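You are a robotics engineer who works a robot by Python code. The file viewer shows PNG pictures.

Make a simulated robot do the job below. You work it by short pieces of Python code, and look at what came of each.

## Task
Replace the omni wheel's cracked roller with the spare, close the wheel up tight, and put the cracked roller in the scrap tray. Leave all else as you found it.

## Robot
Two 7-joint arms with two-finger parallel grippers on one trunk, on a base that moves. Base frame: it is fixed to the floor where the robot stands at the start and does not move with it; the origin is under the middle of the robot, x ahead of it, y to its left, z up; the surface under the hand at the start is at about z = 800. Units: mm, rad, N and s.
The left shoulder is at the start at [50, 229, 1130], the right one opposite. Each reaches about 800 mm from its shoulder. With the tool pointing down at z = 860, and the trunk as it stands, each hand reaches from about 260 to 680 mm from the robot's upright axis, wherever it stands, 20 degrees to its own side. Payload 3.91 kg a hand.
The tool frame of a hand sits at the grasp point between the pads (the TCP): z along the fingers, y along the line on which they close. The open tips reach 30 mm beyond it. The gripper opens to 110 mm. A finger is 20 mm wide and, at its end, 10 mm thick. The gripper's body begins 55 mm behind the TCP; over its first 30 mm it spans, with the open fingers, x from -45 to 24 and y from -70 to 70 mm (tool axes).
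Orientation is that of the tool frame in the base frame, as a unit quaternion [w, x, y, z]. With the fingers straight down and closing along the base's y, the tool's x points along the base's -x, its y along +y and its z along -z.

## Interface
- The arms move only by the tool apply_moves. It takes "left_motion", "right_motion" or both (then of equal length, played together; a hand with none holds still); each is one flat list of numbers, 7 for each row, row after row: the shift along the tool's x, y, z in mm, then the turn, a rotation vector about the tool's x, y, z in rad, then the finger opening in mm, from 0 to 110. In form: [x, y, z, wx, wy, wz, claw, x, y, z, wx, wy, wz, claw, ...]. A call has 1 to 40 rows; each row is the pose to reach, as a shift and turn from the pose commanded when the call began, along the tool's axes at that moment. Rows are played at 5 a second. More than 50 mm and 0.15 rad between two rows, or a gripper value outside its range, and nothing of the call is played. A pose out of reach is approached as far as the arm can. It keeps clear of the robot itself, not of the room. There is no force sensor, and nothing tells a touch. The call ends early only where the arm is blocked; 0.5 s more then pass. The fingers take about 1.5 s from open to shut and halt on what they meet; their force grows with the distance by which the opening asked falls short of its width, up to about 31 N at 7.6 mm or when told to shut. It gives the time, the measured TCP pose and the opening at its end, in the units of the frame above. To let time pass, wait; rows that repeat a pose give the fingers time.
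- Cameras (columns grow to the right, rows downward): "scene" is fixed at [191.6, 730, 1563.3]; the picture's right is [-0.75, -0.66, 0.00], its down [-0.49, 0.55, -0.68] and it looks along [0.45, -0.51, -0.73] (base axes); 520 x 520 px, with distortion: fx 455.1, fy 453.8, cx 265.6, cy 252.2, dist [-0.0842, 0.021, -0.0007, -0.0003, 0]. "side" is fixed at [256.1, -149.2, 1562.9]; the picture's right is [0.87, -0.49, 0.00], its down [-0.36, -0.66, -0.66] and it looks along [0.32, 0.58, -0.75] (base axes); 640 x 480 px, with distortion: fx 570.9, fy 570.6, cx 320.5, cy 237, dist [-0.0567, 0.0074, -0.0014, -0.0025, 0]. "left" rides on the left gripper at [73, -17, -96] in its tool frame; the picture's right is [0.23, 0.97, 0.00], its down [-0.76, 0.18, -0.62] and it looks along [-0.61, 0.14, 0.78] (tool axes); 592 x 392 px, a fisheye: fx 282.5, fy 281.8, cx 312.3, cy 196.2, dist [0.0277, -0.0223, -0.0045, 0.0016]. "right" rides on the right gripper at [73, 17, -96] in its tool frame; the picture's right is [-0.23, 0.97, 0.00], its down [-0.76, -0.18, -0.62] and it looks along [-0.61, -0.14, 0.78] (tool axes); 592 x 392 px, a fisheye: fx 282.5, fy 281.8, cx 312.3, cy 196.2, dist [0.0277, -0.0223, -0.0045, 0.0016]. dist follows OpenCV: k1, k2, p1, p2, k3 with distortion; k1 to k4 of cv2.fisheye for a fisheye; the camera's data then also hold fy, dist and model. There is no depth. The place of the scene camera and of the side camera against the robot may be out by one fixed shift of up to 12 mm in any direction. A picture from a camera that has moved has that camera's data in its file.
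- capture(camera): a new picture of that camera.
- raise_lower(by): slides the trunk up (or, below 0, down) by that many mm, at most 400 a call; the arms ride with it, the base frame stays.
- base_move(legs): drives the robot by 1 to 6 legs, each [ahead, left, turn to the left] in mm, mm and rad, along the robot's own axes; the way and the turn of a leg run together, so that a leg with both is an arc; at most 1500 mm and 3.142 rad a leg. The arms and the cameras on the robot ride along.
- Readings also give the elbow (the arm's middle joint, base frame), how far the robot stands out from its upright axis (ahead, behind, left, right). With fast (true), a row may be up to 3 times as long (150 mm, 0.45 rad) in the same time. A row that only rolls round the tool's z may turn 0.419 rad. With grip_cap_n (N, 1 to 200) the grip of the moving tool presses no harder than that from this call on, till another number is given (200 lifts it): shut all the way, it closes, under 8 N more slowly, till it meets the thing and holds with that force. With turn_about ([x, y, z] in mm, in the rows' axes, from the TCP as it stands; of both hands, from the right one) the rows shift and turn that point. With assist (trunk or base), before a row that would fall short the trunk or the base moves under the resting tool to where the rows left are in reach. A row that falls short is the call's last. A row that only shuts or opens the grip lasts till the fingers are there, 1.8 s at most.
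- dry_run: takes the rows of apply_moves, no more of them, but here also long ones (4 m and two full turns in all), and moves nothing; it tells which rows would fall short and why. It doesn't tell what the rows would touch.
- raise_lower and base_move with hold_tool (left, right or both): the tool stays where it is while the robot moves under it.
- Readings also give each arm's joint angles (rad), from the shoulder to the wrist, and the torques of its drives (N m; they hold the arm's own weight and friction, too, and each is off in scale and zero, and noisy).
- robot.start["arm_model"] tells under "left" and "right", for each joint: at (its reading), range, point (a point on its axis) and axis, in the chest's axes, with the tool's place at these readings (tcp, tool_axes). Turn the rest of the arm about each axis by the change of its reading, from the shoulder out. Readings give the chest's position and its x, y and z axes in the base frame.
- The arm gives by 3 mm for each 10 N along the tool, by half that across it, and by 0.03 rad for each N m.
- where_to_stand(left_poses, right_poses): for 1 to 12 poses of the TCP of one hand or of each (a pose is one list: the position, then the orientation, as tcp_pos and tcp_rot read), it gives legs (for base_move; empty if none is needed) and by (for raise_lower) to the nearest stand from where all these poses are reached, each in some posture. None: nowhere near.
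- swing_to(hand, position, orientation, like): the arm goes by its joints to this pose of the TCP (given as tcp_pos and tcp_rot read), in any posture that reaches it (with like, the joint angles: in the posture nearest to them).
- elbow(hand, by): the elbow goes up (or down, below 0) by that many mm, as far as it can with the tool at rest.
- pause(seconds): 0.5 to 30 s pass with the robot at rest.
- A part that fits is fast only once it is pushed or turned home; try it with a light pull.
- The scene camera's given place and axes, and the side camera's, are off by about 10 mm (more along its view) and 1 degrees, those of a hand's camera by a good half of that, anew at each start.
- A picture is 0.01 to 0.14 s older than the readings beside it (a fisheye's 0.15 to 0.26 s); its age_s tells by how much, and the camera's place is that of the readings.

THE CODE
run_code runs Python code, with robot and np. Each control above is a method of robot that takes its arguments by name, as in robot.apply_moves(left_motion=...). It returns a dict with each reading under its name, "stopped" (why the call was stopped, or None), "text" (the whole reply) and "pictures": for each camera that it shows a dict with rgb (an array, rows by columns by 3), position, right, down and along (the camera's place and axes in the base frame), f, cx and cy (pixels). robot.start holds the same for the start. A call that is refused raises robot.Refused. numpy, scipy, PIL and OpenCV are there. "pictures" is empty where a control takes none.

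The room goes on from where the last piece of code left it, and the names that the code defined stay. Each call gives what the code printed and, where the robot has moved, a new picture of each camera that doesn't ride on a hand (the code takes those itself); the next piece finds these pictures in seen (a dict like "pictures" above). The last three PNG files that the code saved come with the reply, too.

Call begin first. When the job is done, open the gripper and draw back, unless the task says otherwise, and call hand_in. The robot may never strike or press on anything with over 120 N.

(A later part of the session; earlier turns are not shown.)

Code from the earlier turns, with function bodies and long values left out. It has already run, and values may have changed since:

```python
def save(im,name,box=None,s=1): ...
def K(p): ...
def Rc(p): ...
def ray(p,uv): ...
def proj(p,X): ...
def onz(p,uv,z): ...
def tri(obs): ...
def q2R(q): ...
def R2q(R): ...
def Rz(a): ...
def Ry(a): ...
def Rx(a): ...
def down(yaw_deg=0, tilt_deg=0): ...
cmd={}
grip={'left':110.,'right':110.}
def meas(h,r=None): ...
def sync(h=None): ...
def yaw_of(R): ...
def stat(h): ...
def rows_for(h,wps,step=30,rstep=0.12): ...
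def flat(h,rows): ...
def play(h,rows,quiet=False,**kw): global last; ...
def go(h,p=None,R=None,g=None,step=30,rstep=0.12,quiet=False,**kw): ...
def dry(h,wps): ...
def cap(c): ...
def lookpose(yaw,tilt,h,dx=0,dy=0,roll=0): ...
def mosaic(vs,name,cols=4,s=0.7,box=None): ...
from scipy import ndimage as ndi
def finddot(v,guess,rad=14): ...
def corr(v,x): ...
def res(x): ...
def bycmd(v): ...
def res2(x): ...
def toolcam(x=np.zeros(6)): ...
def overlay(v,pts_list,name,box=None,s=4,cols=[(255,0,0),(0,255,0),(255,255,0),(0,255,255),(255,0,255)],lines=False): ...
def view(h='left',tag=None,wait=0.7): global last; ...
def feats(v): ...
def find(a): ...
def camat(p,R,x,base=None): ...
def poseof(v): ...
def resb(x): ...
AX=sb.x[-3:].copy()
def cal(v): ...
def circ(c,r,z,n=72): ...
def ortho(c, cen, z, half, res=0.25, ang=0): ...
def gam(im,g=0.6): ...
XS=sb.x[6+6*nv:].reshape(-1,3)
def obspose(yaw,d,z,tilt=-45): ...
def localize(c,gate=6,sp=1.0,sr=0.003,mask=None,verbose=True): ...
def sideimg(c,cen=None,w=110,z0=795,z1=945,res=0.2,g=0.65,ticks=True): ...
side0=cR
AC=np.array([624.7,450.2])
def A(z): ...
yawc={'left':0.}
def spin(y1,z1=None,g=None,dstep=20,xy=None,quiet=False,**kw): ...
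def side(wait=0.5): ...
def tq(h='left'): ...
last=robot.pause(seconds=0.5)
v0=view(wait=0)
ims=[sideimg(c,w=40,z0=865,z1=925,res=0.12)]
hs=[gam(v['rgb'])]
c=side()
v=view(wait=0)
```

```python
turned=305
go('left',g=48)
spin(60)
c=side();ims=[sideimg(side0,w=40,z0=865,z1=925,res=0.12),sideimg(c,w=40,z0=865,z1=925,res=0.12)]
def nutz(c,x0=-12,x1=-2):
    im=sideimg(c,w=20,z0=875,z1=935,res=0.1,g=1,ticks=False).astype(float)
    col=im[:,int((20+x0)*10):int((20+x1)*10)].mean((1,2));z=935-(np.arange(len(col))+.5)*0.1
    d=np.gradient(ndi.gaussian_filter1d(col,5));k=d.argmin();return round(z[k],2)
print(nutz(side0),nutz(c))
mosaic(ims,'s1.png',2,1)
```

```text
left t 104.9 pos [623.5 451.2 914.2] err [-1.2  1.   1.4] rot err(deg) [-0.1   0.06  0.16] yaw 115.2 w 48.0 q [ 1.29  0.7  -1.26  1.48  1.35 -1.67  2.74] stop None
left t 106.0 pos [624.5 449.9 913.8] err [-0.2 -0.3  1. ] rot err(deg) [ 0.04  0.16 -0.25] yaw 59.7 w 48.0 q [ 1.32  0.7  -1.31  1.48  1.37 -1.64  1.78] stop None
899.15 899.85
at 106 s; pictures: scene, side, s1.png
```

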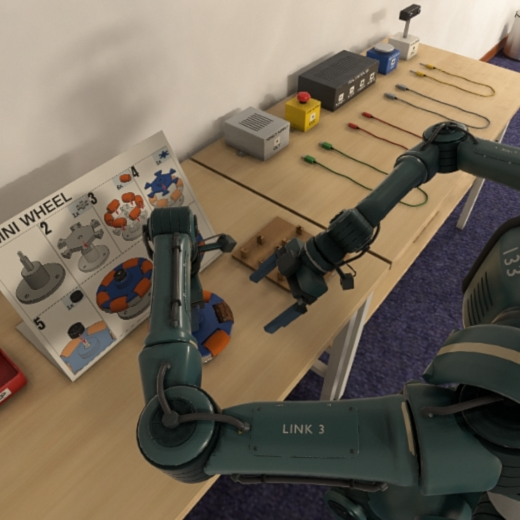

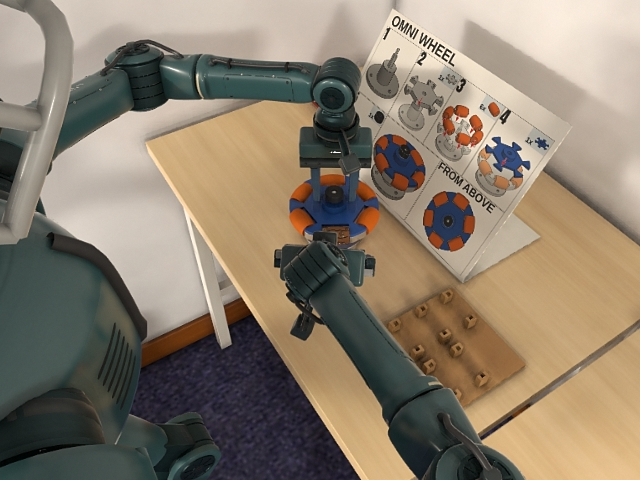

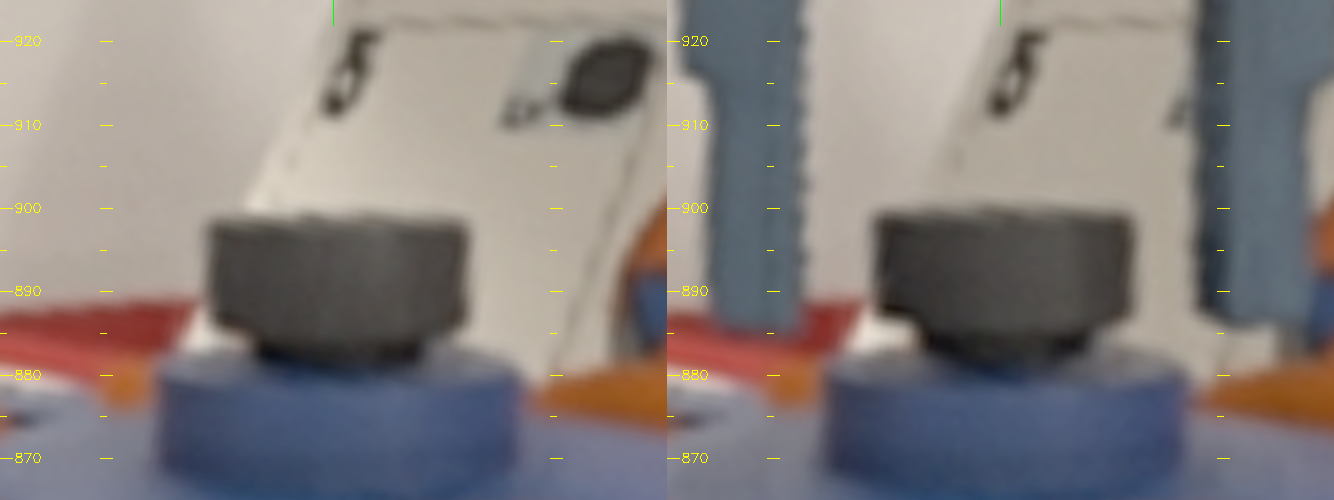

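```python
def zn(t): return 912.3+t/360*1.0
def unscrew():
    global turned,last
    spin(-190,g=48,quiet=True)
    go('left',A(zn(turned)),quiet=True)
    go('left',g=0,quiet=True);last=robot.pause(seconds=0.5);w0=last['left_gripper_width'];z0=meas('left')[0]
    ok=spin(110,z1=zn(turned+300),quiet=True);turned+=300
    z1=meas('left')[0];t1=tq()
    go('left',A(zn(turned)+3),quiet=True);last=robot.pause(seconds=0.5);z2=meas('left')[0]
    print(turned,'w',w0,last['left_gripper_width'],z0,z1,z2,'pull dz %.1f'%(z2[2]-z1[2]),t1,tq(),np.array(last['left_joint angles']))
    return ok,z2[2]-z1[2]
ims=[];hs=[]
for k in range(3):
    ok,dz=unscrew()
    hs.append(gam(view(wait=0)['rgb']))
    if not ok or dz>1.8: break
    go('left',A(zn(turned)),quiet=True);go('left',g=48,quiet=True);spin(60,quiet=True);c=side();print('nutz',nutz(c));ims.append(sideimg(c,w=40,z0=865,z1=925,res=0.15))
if ims: mosaic(ims,'s2.png',3,1)
mosaic(hs,'h2.png',3,4,(250,100,390,230))
```

```text
605 w 30.0 30.0 [624.7 451.9 914.4] [624.6 449.8 915.7] [624.5 449.8 915.8] pull dz 0.1 [ 9.36  0.84  3.72  0.7   0.   -0.07 -0.06] [11.68  0.97  4.95  1.81  0.49 -0.54 -0.04] [ 1.28  0.7  -1.26  1.49  1.33 -1.67  2.66]
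nutz 900.35
905 w 30.3 30.3 [623.9 450.3 914.7] [623.8 450.3 915.7] [625.7 451.7 915.9] pull dz 0.2 [10.57  1.76  3.99  0.85  0.09 -0.69  0.  ] [13.16  1.59  5.92  1.17 -0.22 -0.18 -0.11] [ 1.29  0.7  -1.26  1.48  1.35 -1.68  2.65]
nutz 901.65
1205 w 30.4 30.4 [624.8 449.9 916.1] [625.3 449.5 915.7] [625.3 449.5 915.8] pull dz 0.1 [10.57  0.97  4.09  1.14 -0.25 -0.07 -0.02] [13.23  1.29  5.97  1.26 -0.19 -0.05 -0.1 ] [ 1.29  0.69 -1.25  1.48  1.35 -1.69  2.65]
nutz 902.65
at 156 s; pictures: scene, side, s2.png, h2.png
```

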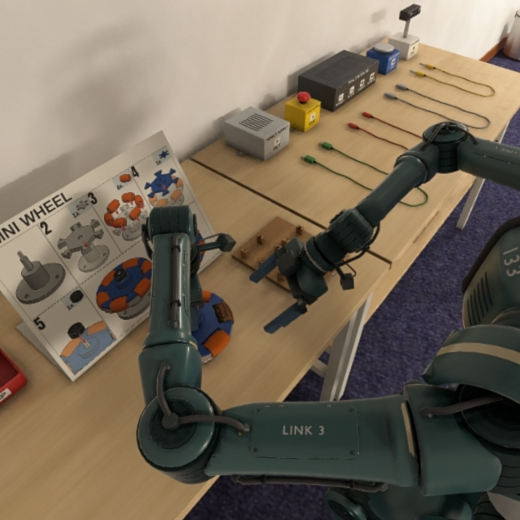

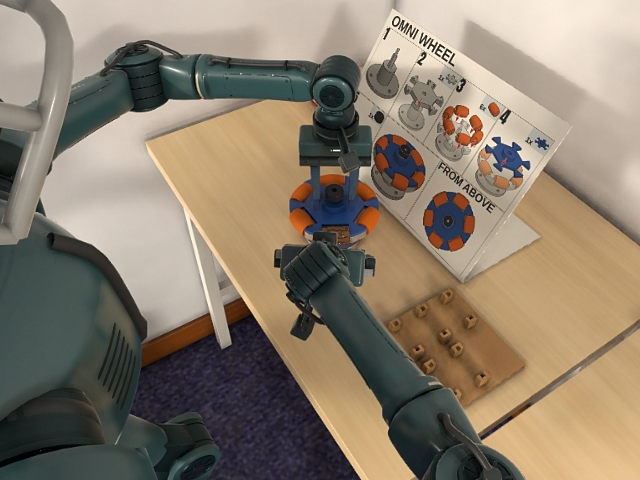

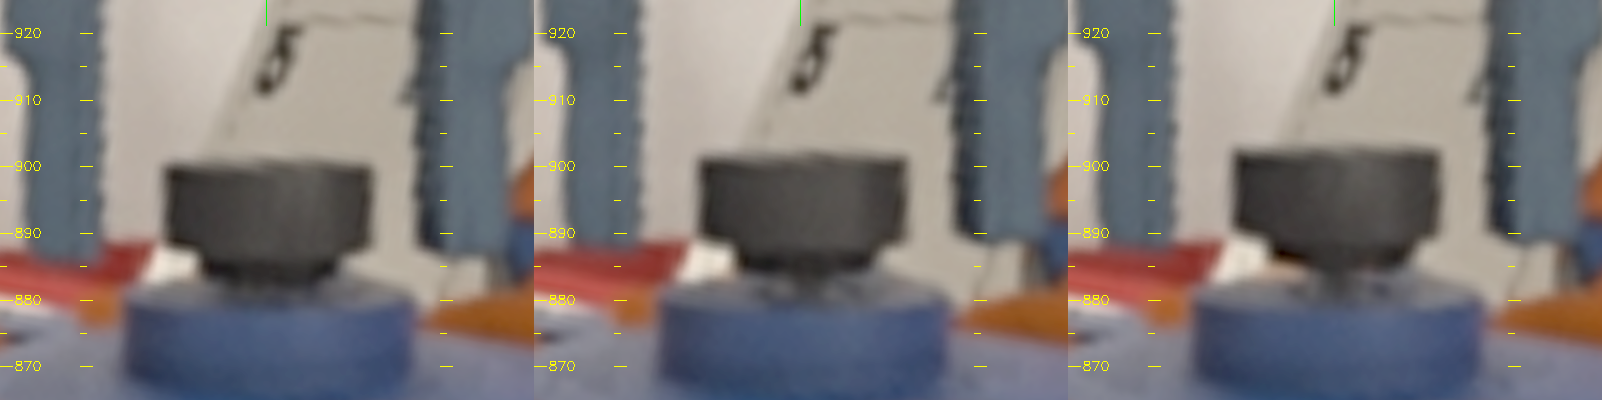

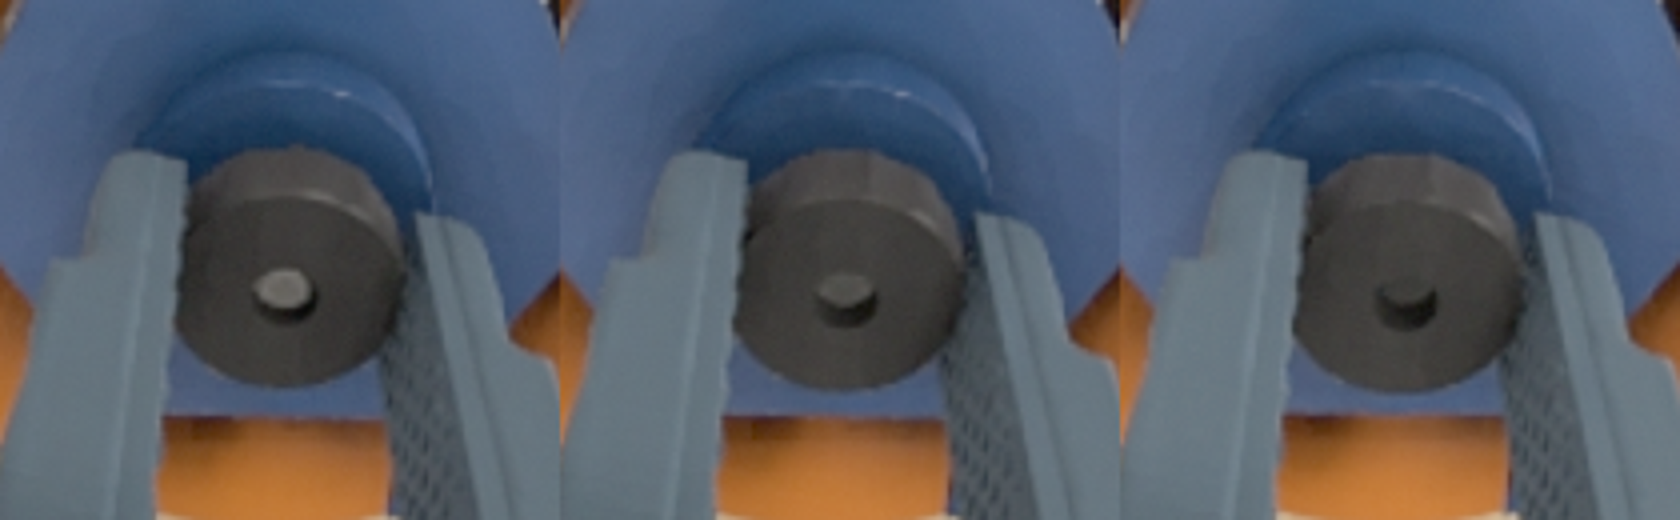

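```python
ims=[];hs=[]
for k in range(4):
    ok,dz=unscrew()
    hs.append(gam(view(wait=0)['rgb']))
    if not ok or dz>1.5: break
    go('left',A(zn(turned)),quiet=True);go('left',g=48,quiet=True);spin(60,quiet=True);c=side();print('nutz',nutz(c));ims.append(sideimg(c,w=35,z0=865,z1=925,res=0.15))
if ims: mosaic(ims,'s3.png',4,1)
mosaic(hs,'h3.png',4,3,(250,100,390,230))
```

```text
1505 w 30.1 30.1 [624.3 451.  916.4] [625.5 451.4 918.4] [624.8 452.  919.9] pull dz 1.5 [10.3   0.72  4.37  0.71 -0.11 -0.05 -0.05] [10.67  1.02  4.2   1.01  0.    0.09 -0.06] [ 1.31  0.7  -1.26  1.48  1.36 -1.69  2.66]
nutz 903.55
1805 w 30.1 30.1 [623.7 451.6 918.7] [624.5 451.5 917.4] [624.6 450.8 921.1] pull dz 3.7 [10.28  0.58  4.35  0.7  -0.09 -0.04 -0.05] [10.68  0.45  4.28  1.2   0.29  0.28 -0.08] [ 1.32  0.7  -1.27  1.49  1.36 -1.68  2.66]
at 187 s; pictures: scene, side, s3.png, h3.png
```

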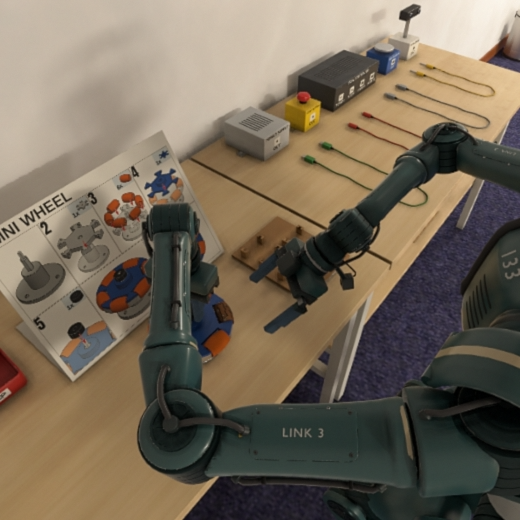

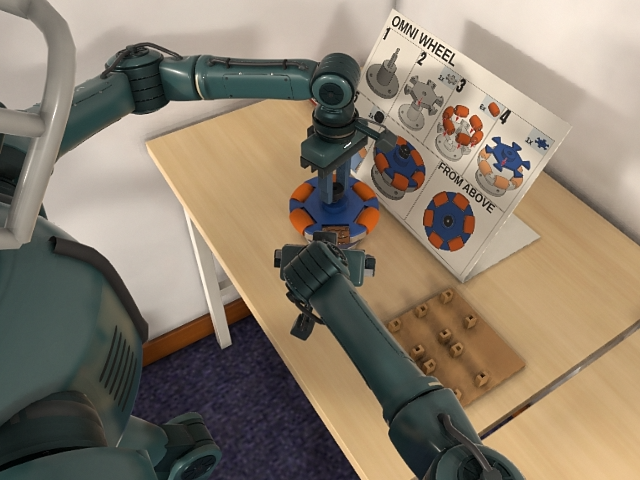

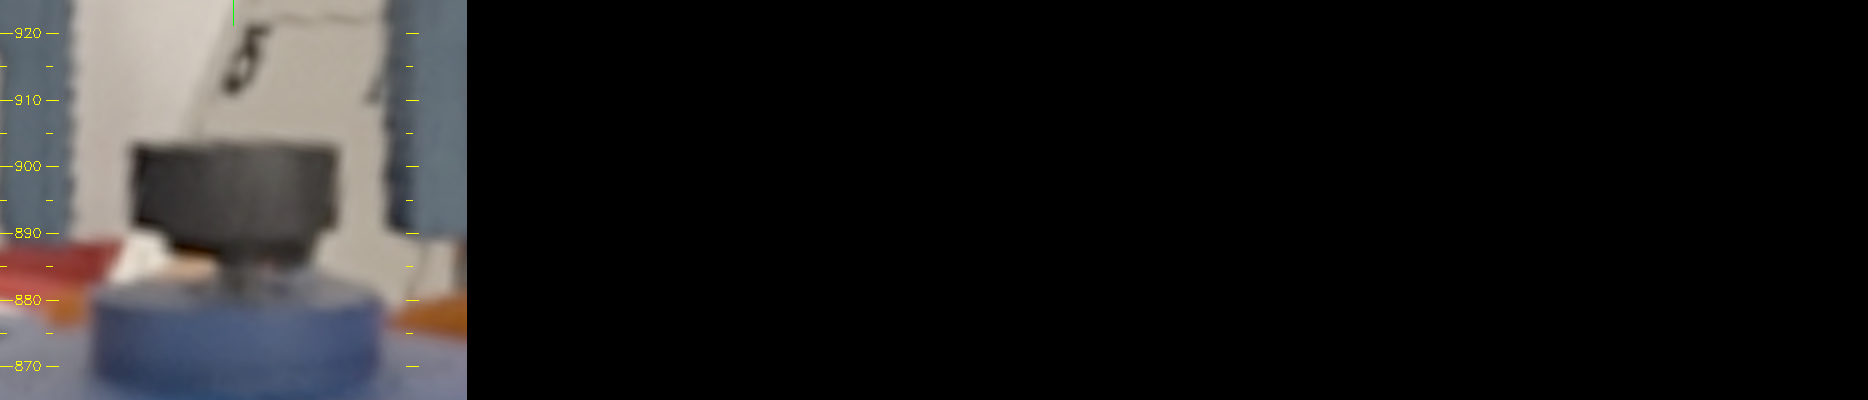

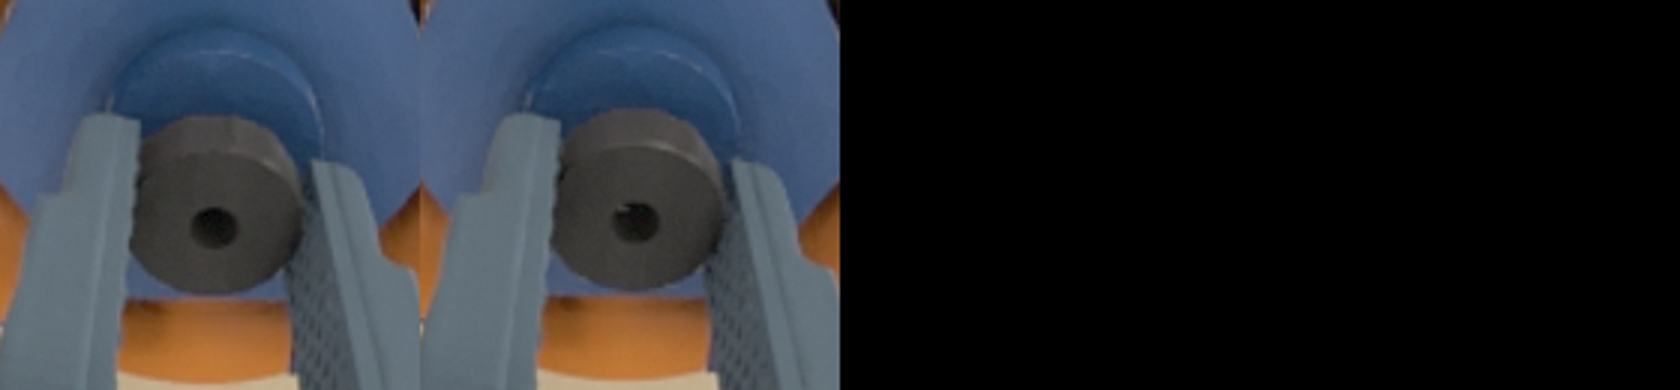

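```python
spin(60,dstep=8)
go('left',A(928),step=3);print(tq())
go('left',A(945),step=5);print(tq())
c=side();v=view(wait=0);nutref=v
save(sideimg(c,w=60,z0=860,z1=945,res=0.12),'s4.png');save(gam(v['rgb']),'h4.png',(170,40,470,260),4)
print(XS[(XS[:,2]<815)&(XS[:,2]>780)].round(1).tolist())
```

```text
left t 188.7 pos [625.  451.  920.7] err [0.3  0.8  0.39] rot err(deg) [ 0.06 -0.1   0.  ] yaw 60.0 w 30.1 q [ 1.32  0.7  -1.29  1.48  1.37 -1.66  1.79] stop None
left t 189.6 pos [624.  451.7 930. ] err [-0.7  1.5  2. ] rot err(deg) [-0.2  -0.11  0.16] yaw 60.2 w 30.1 q [ 1.33  0.7  -1.29  1.48  1.38 -1.68  1.79] stop None
[10.93  0.62  4.43  0.74  0.11 -0.06 -0.05]
left t 190.6 pos [624.2 451.5 946.1] err [-0.5  1.3  1.1] rot err(deg) [-0.3  -0.17  0.16] yaw 60.2 w 30.1 q [ 1.36  0.7  -1.27  1.49  1.4  -1.71  1.79] stop None
[10.68  0.36  4.31  0.66  0.07 -0.02 -0.06]
[[726.5, 88.4, 814.2], [926.1, -20.4, 801.3], [1057.3, -83.5, 802.9], [638.6, 232.3, 810.9], [661.3, 234.9, 812.2], [652.8, 232.5, 805.4], [716.5, 237.4, 811.0], [629.7, 260.9, 799.1], [685.3, 262.0, 795.3], [781.5, 777.5, 814.7], [779.6, 838.6, 809.2], [742.1, 222.4, 809.5], [754.1, 250.6, 811.6], [780.4, 840.0, 807.8], [679.5, 148.8, 814.3], [706.9, 233.9, 806.9], [929.2, -78.9, 811.5], [654.8, 166.9, 812.8], [811.7, 55.3, 813.8], [679.0, 223.9, 808.8], [749.1, 246.5, 805.2], [729.8, 529.6, 803.7], [731.5, 538.4, 813.5], [778.1, 760.5, 813.2], [680.6, 209.7, 813.2], [731.4, 649.4, 813.9], [731.5, 649.4, 813.9], [751.9, 316.8, 813.5], [749.0, 353.1, 809.6], [745.6, 400.7, 813.6], [745.6, 400.7, 813.6], [749.0, 353.1, 809.6], [828.7, -168.7, 808.0], [805.5, -175.0, 808.8], [825.5, -157.5, 803.2], [579.3, 221.4, 808.9], [524.9, 229.8, 802.4], [728.0, 657.3, 808.3], [534.6, 224.7, 808.8], [725.7, 235.0, 807.3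], [598.7, 220.1, 812.5]]
at 191 s; pictures: scene, side, s4.png, h4.png
```

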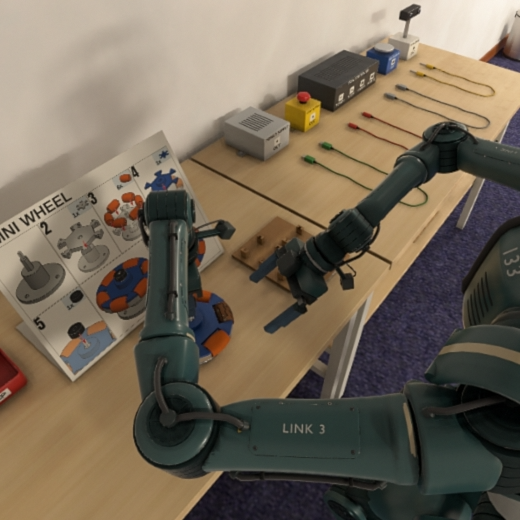

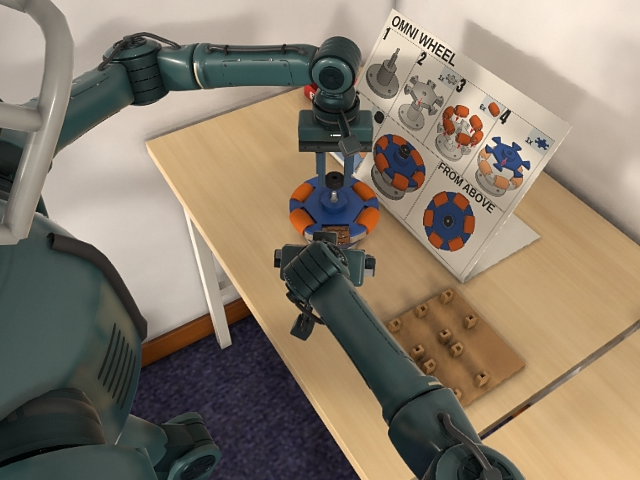

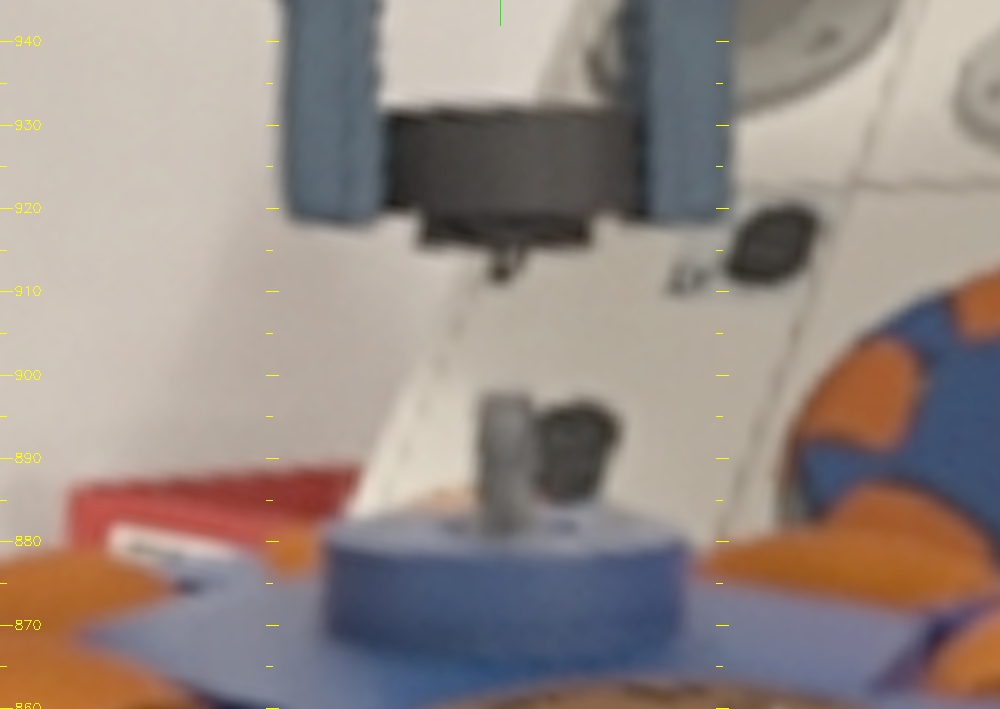

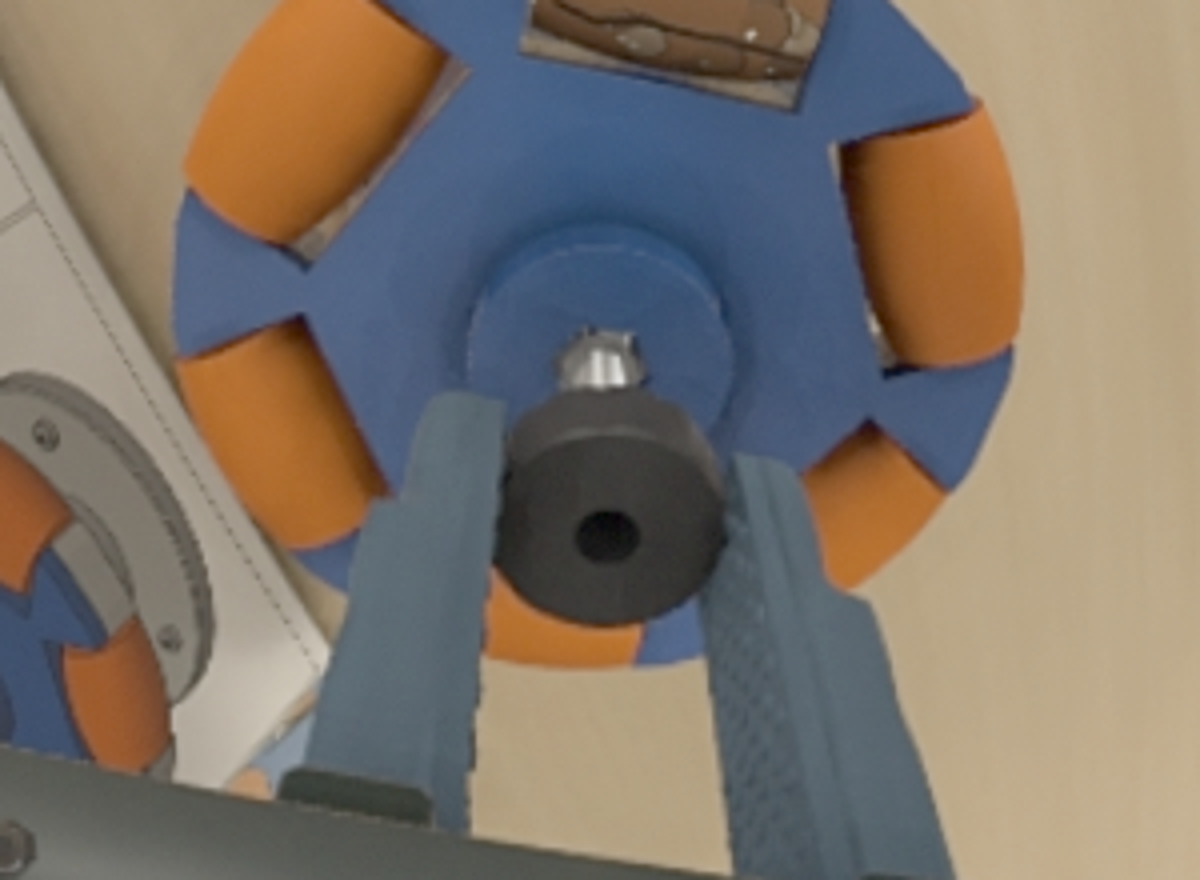

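```python
spin(0,dstep=15)
NP=np.array([485,500.])
go('left',[NP[0],NP[1],945])
go('left',[NP[0],NP[1],845],step=20);print(tq(),last['left_elbow'])
for z in (836,834,832,830.5,829.5,828.5):
    go('left',[NP[0],NP[1],z],quiet=True);last=robot.pause(seconds=0.5);print(z,meas('left')[0],tq())
    if meas('left')[0][2]-z>2.6: break
v=view(wait=0);save(gam(v['rgb']),'h5.png',(170,40,470,260),4)
```

```text
left t 192.4 pos [624.2 451.5 945.9] err [-0.5  1.3  0.9] rot err(deg) [-0.23  0.    0.23] yaw 0.2 w 30.1 q [ 1.39  0.71 -1.31  1.48  1.42 -1.69  0.75] stop None
left t 193.9 pos [485.  502.6 947.9] err [0.  2.6 2.9] rot err(deg) [-0.23  0.    0.11] yaw 0.1 w 30.1 q [ 1.31  1.15 -1.28  2.09  1.51 -1.67  0.92] stop None
left t 195.3 pos [484.4 502.8 847.8] err [-0.6  2.8  2.8] rot err(deg) [ 0.11 -0.23  0.  ] yaw 0.0 w 30.1 q [ 1.14  1.13 -1.42  2.03  1.3  -1.44  0.91] stop None
[ 7.15  2.92  3.86  1.34 -0.05 -0.05 -0.04] [285.6, 723.0, 1080.7]
836 [483.9 499.6 837.5] [ 7.38  2.66  3.92  1.26  0.03  0.03 -0.07]
834 [484.2 500.2 835.4] [ 6.97  2.91  3.93  1.28  0.03  0.03 -0.07]
832 [484.5 501.2 833. ] [ 7.07  2.83  3.97  1.26  0.04  0.03 -0.06]
830.5 [484.3 500.9 832.7] [ 6.21  2.4   3.12  1.02 -0.04  0.32 -0.06]
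829.5 [484.3 500.9 832.7] [ 5.82  2.21  2.71  0.75 -0.09  0.45 -0.06]
at 200 s; pictures: scene, side, h5.png
```

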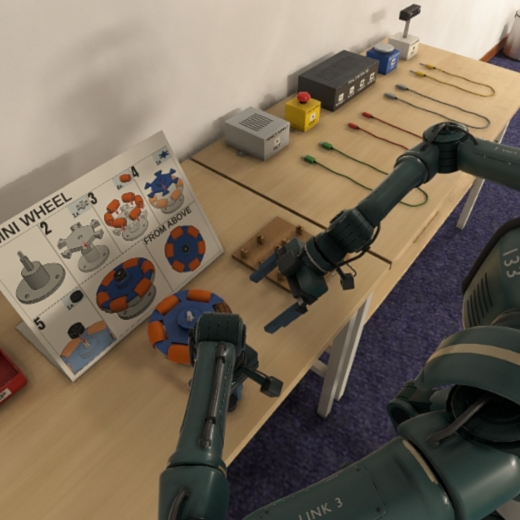

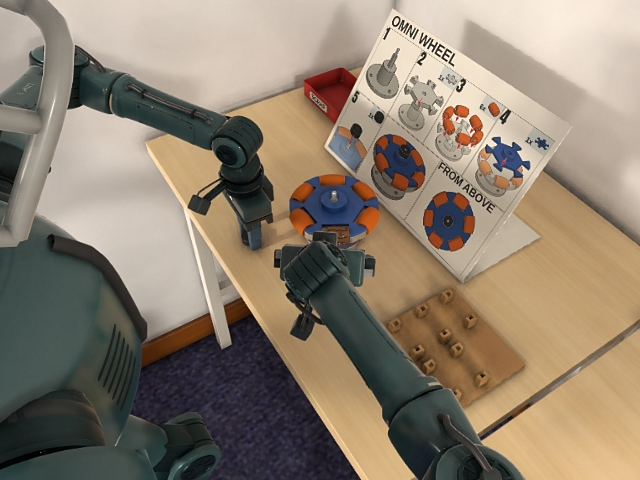

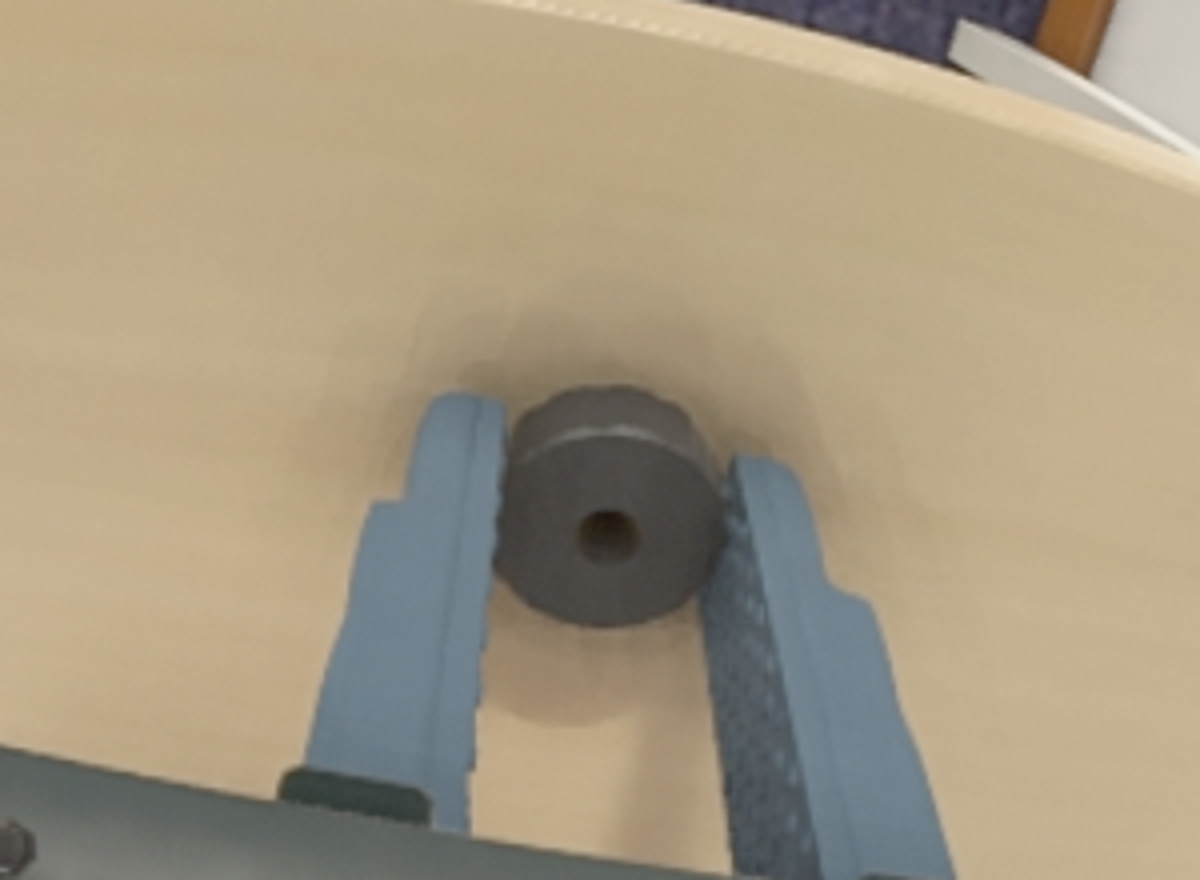

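```python
go('left',[NP[0],NP[1],831.2]);go('left',g=55);v=view();nuttable=v
go('left',[NP[0],NP[1],880],step=15);v2=view()
go('left',[NP[0],NP[1],950]);go('left',A(950),g=75);spin(60,dstep=15)
v3=view();c3,x=localize(cal(v3));plate0=c3
go('left',A(905),step=15);go('left',A(897.8),step=4)
c=side();v4=view(wait=0)
save(sideimg(c,w=60,z0=850,z1=925,res=0.12),'s6.png');mosaic([gam(a['rgb']) for a in (v,v2,v3,v4)],'h6.png',2,3,(170,20,470,250))
save(gam(ortho(c3,AX,869,95,0.2)),'o6.png')
```

```text
left t 200.8 pos [484.4 500.9 832.7] err [-0.6  0.9  1.5] rot err(deg) [ 0.23 -0.23  0.  ] yaw 0.0 w 30.1 q [ 1.11  1.11 -1.43  2.01  1.27 -1.41  0.91] stop None
left t 201.6 pos [483.9 500.4 831.4] err [-1.1  0.4  0.2] rot err(deg) [ 0.23 -0.23  0.  ] yaw 0.0 w 55.1 q [ 1.11  1.11 -1.43  2.01  1.27 -1.41  0.91] stop None
left t 203.7 pos [484.9 501.8 881.1] err [-0.1  1.8  1.1] rot err(deg) [ 0.23 -0.23  0.11] yaw 0.1 w 55.1 q [ 1.19  1.14 -1.36  2.06  1.36 -1.52  0.91] stop None
left t 205.5 pos [484.9 501.4 950.2] err [-0.1  1.4  0.2] rot err(deg) [ 0.23 -0.23  0.  ] yaw 0.0 w 55.1 q [ 1.3   1.15 -1.26  2.1   1.51 -1.68  0.93] stop None
left t 206.9 pos [624.9 453.5 950.9] err [0.2 3.3 0.9] rot err(deg) [0.11 0.   0.  ] yaw -0.0 w 74.9 q [ 1.41  0.71 -1.32  1.48  1.44 -1.71  0.74] stop None
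left t 208.2 pos [624.  452.4 951.2] err [-0.7  2.2  1.2] rot err(deg) [-0.18 -0.37  0.16] yaw 60.2 w 74.9 q [ 1.37  0.71 -1.27  1.49  1.41 -1.72  1.8 ] stop None
localize n 140 inl 128 med 0.19 [-0.4   0.15 -0.54] [ 0.11  0.06 -0.05]
left t 209.8 pos [624.5 451.1 906.3] err [-0.2  0.9  1.3] rot err(deg) [-0.14 -0.21 -0.1 ] yaw 59.9 w 74.9 q [ 1.32  0.7  -1.32  1.48  1.37 -1.63  1.78] stop None
left t 210.7 pos [625.8 450.8 898.1] err [1.1 0.6 0.3] rot err(deg) [-0.08 -0.31  0.  ] yaw 60.0 w 74.9 q [ 1.31  0.7  -1.33  1.48  1.36 -1.62  1.78] stop None
at 211 s; pictures: scene, side, s6.png, h6.png, o6.png
```

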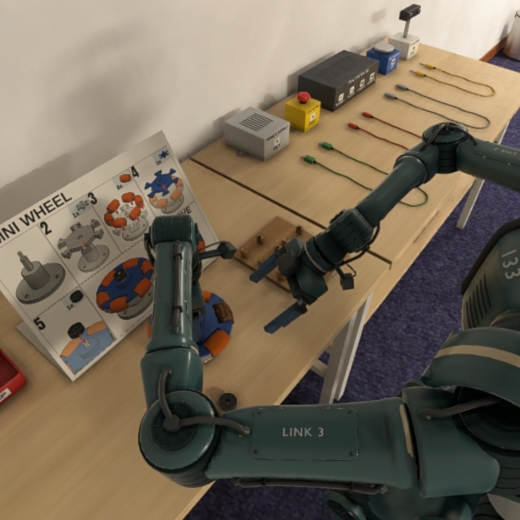

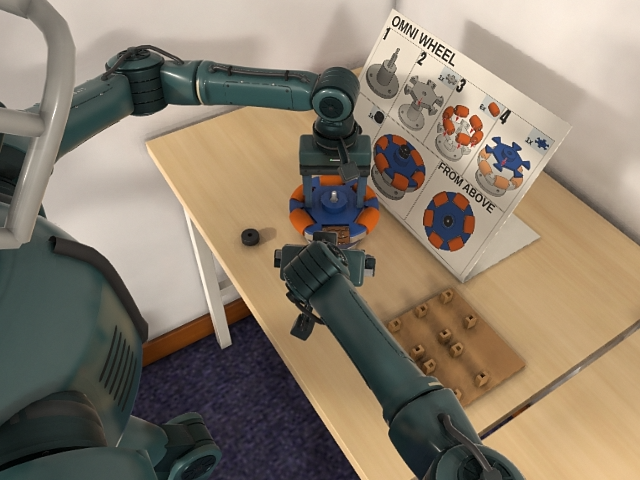

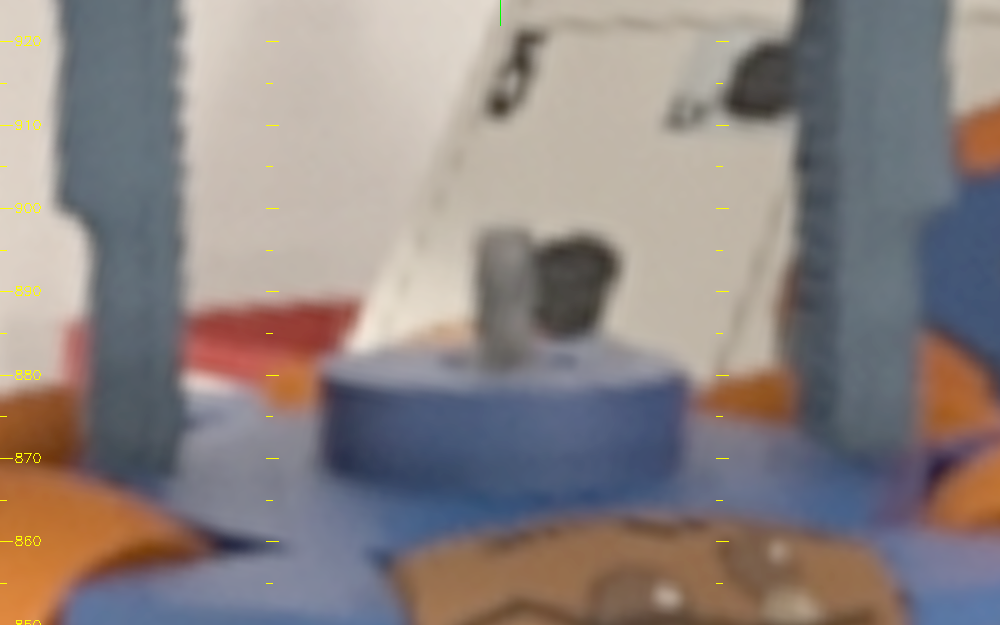

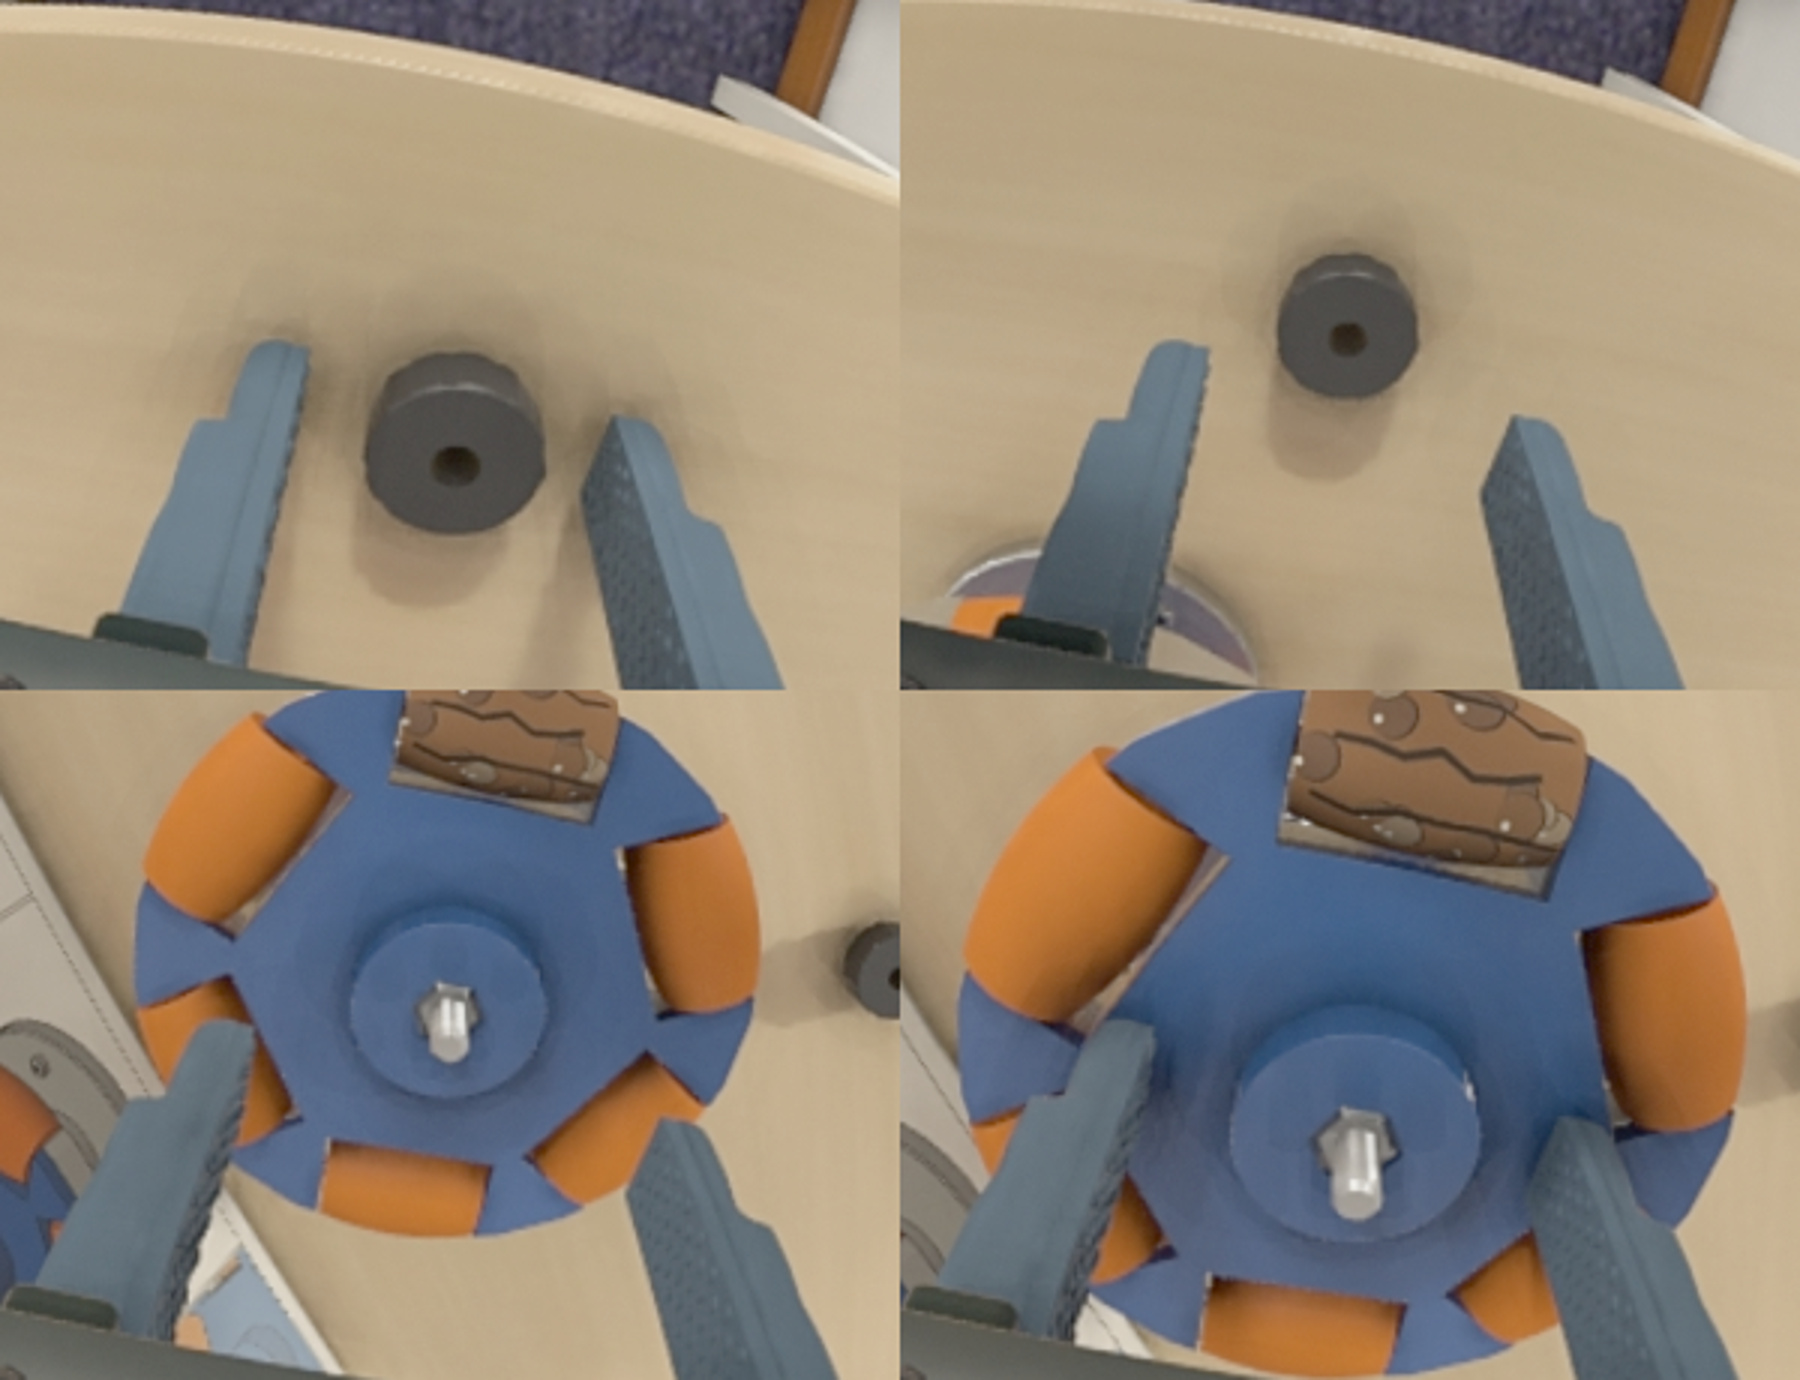

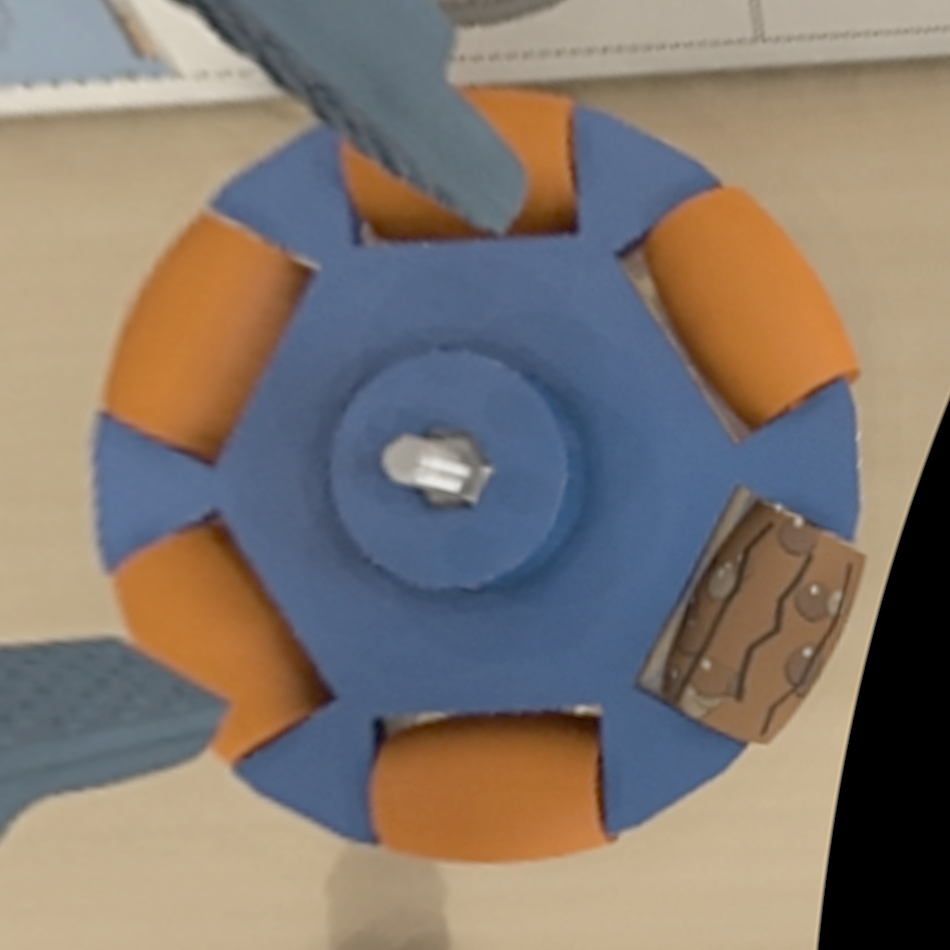

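```python
go('left',A(898.6),quiet=True);go('left',g=50,quiet=True);go('left',g=0);last=robot.pause(seconds=0.5);stat('left');print(tq())
vg=view(wait=0);plategrip=vg;ims=[sideimg(side(0),w=100,z0=815,z1=945,res=0.22)]
for z in (902,908):
    go('left',A(z),step=1.5);print(tq())
ims.append(sideimg(side(),w=100,z0=815,z1=945,res=0.22));v=view(wait=0)
mosaic(ims,'s7.png',2,1);mosaic([gam(a['rgb']) for a in (vg,v)],'h7.png',2,3,(160,0,470,260))
```

```text
left t 213.4 pos [624.6 452.  900.4] err [-0.1  1.8  1.8] rot err(deg) [-0.14 -0.21  0.  ] yaw 60.0 w 43.6 q [ 1.31  0.7  -1.32  1.48  1.36 -1.62  1.78] stop None
left t 213.9 pos [624.6 452.  900.4] err [-0.1  1.8  1.8] rot err(deg) [-0.14 -0.21  0.  ] yaw 60.0 w 43.6 q [ 1.31  0.7  -1.32  1.48  1.36 -1.62  1.78] stop None
[10.56  0.98  4.25  0.91  0.06  0.05 -0.07]
left t 214.9 pos [624.9 451.8 902.2] err [0.2 1.6 0.2] rot err(deg) [-0.2  -0.11  0.  ] yaw 60.0 w 43.6 q [ 1.31  0.71 -1.32  1.48  1.37 -1.62  1.78] stop None
[11.59  1.47  4.89  1.18  0.06 -0.03 -0.04]
left t 215.9 pos [624.2 451.1 907.9] err [-0.5  0.9 -0.1] rot err(deg) [-0.14 -0.21  0.  ] yaw 60.0 w 43.6 q [ 1.32  0.71 -1.32  1.48  1.37 -1.64  1.79] stop None
[11.56  1.39  4.75  1.12  0.05 -0.13 -0.06]
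at 216 s; pictures: scene, side, s7.png, h7.png
```

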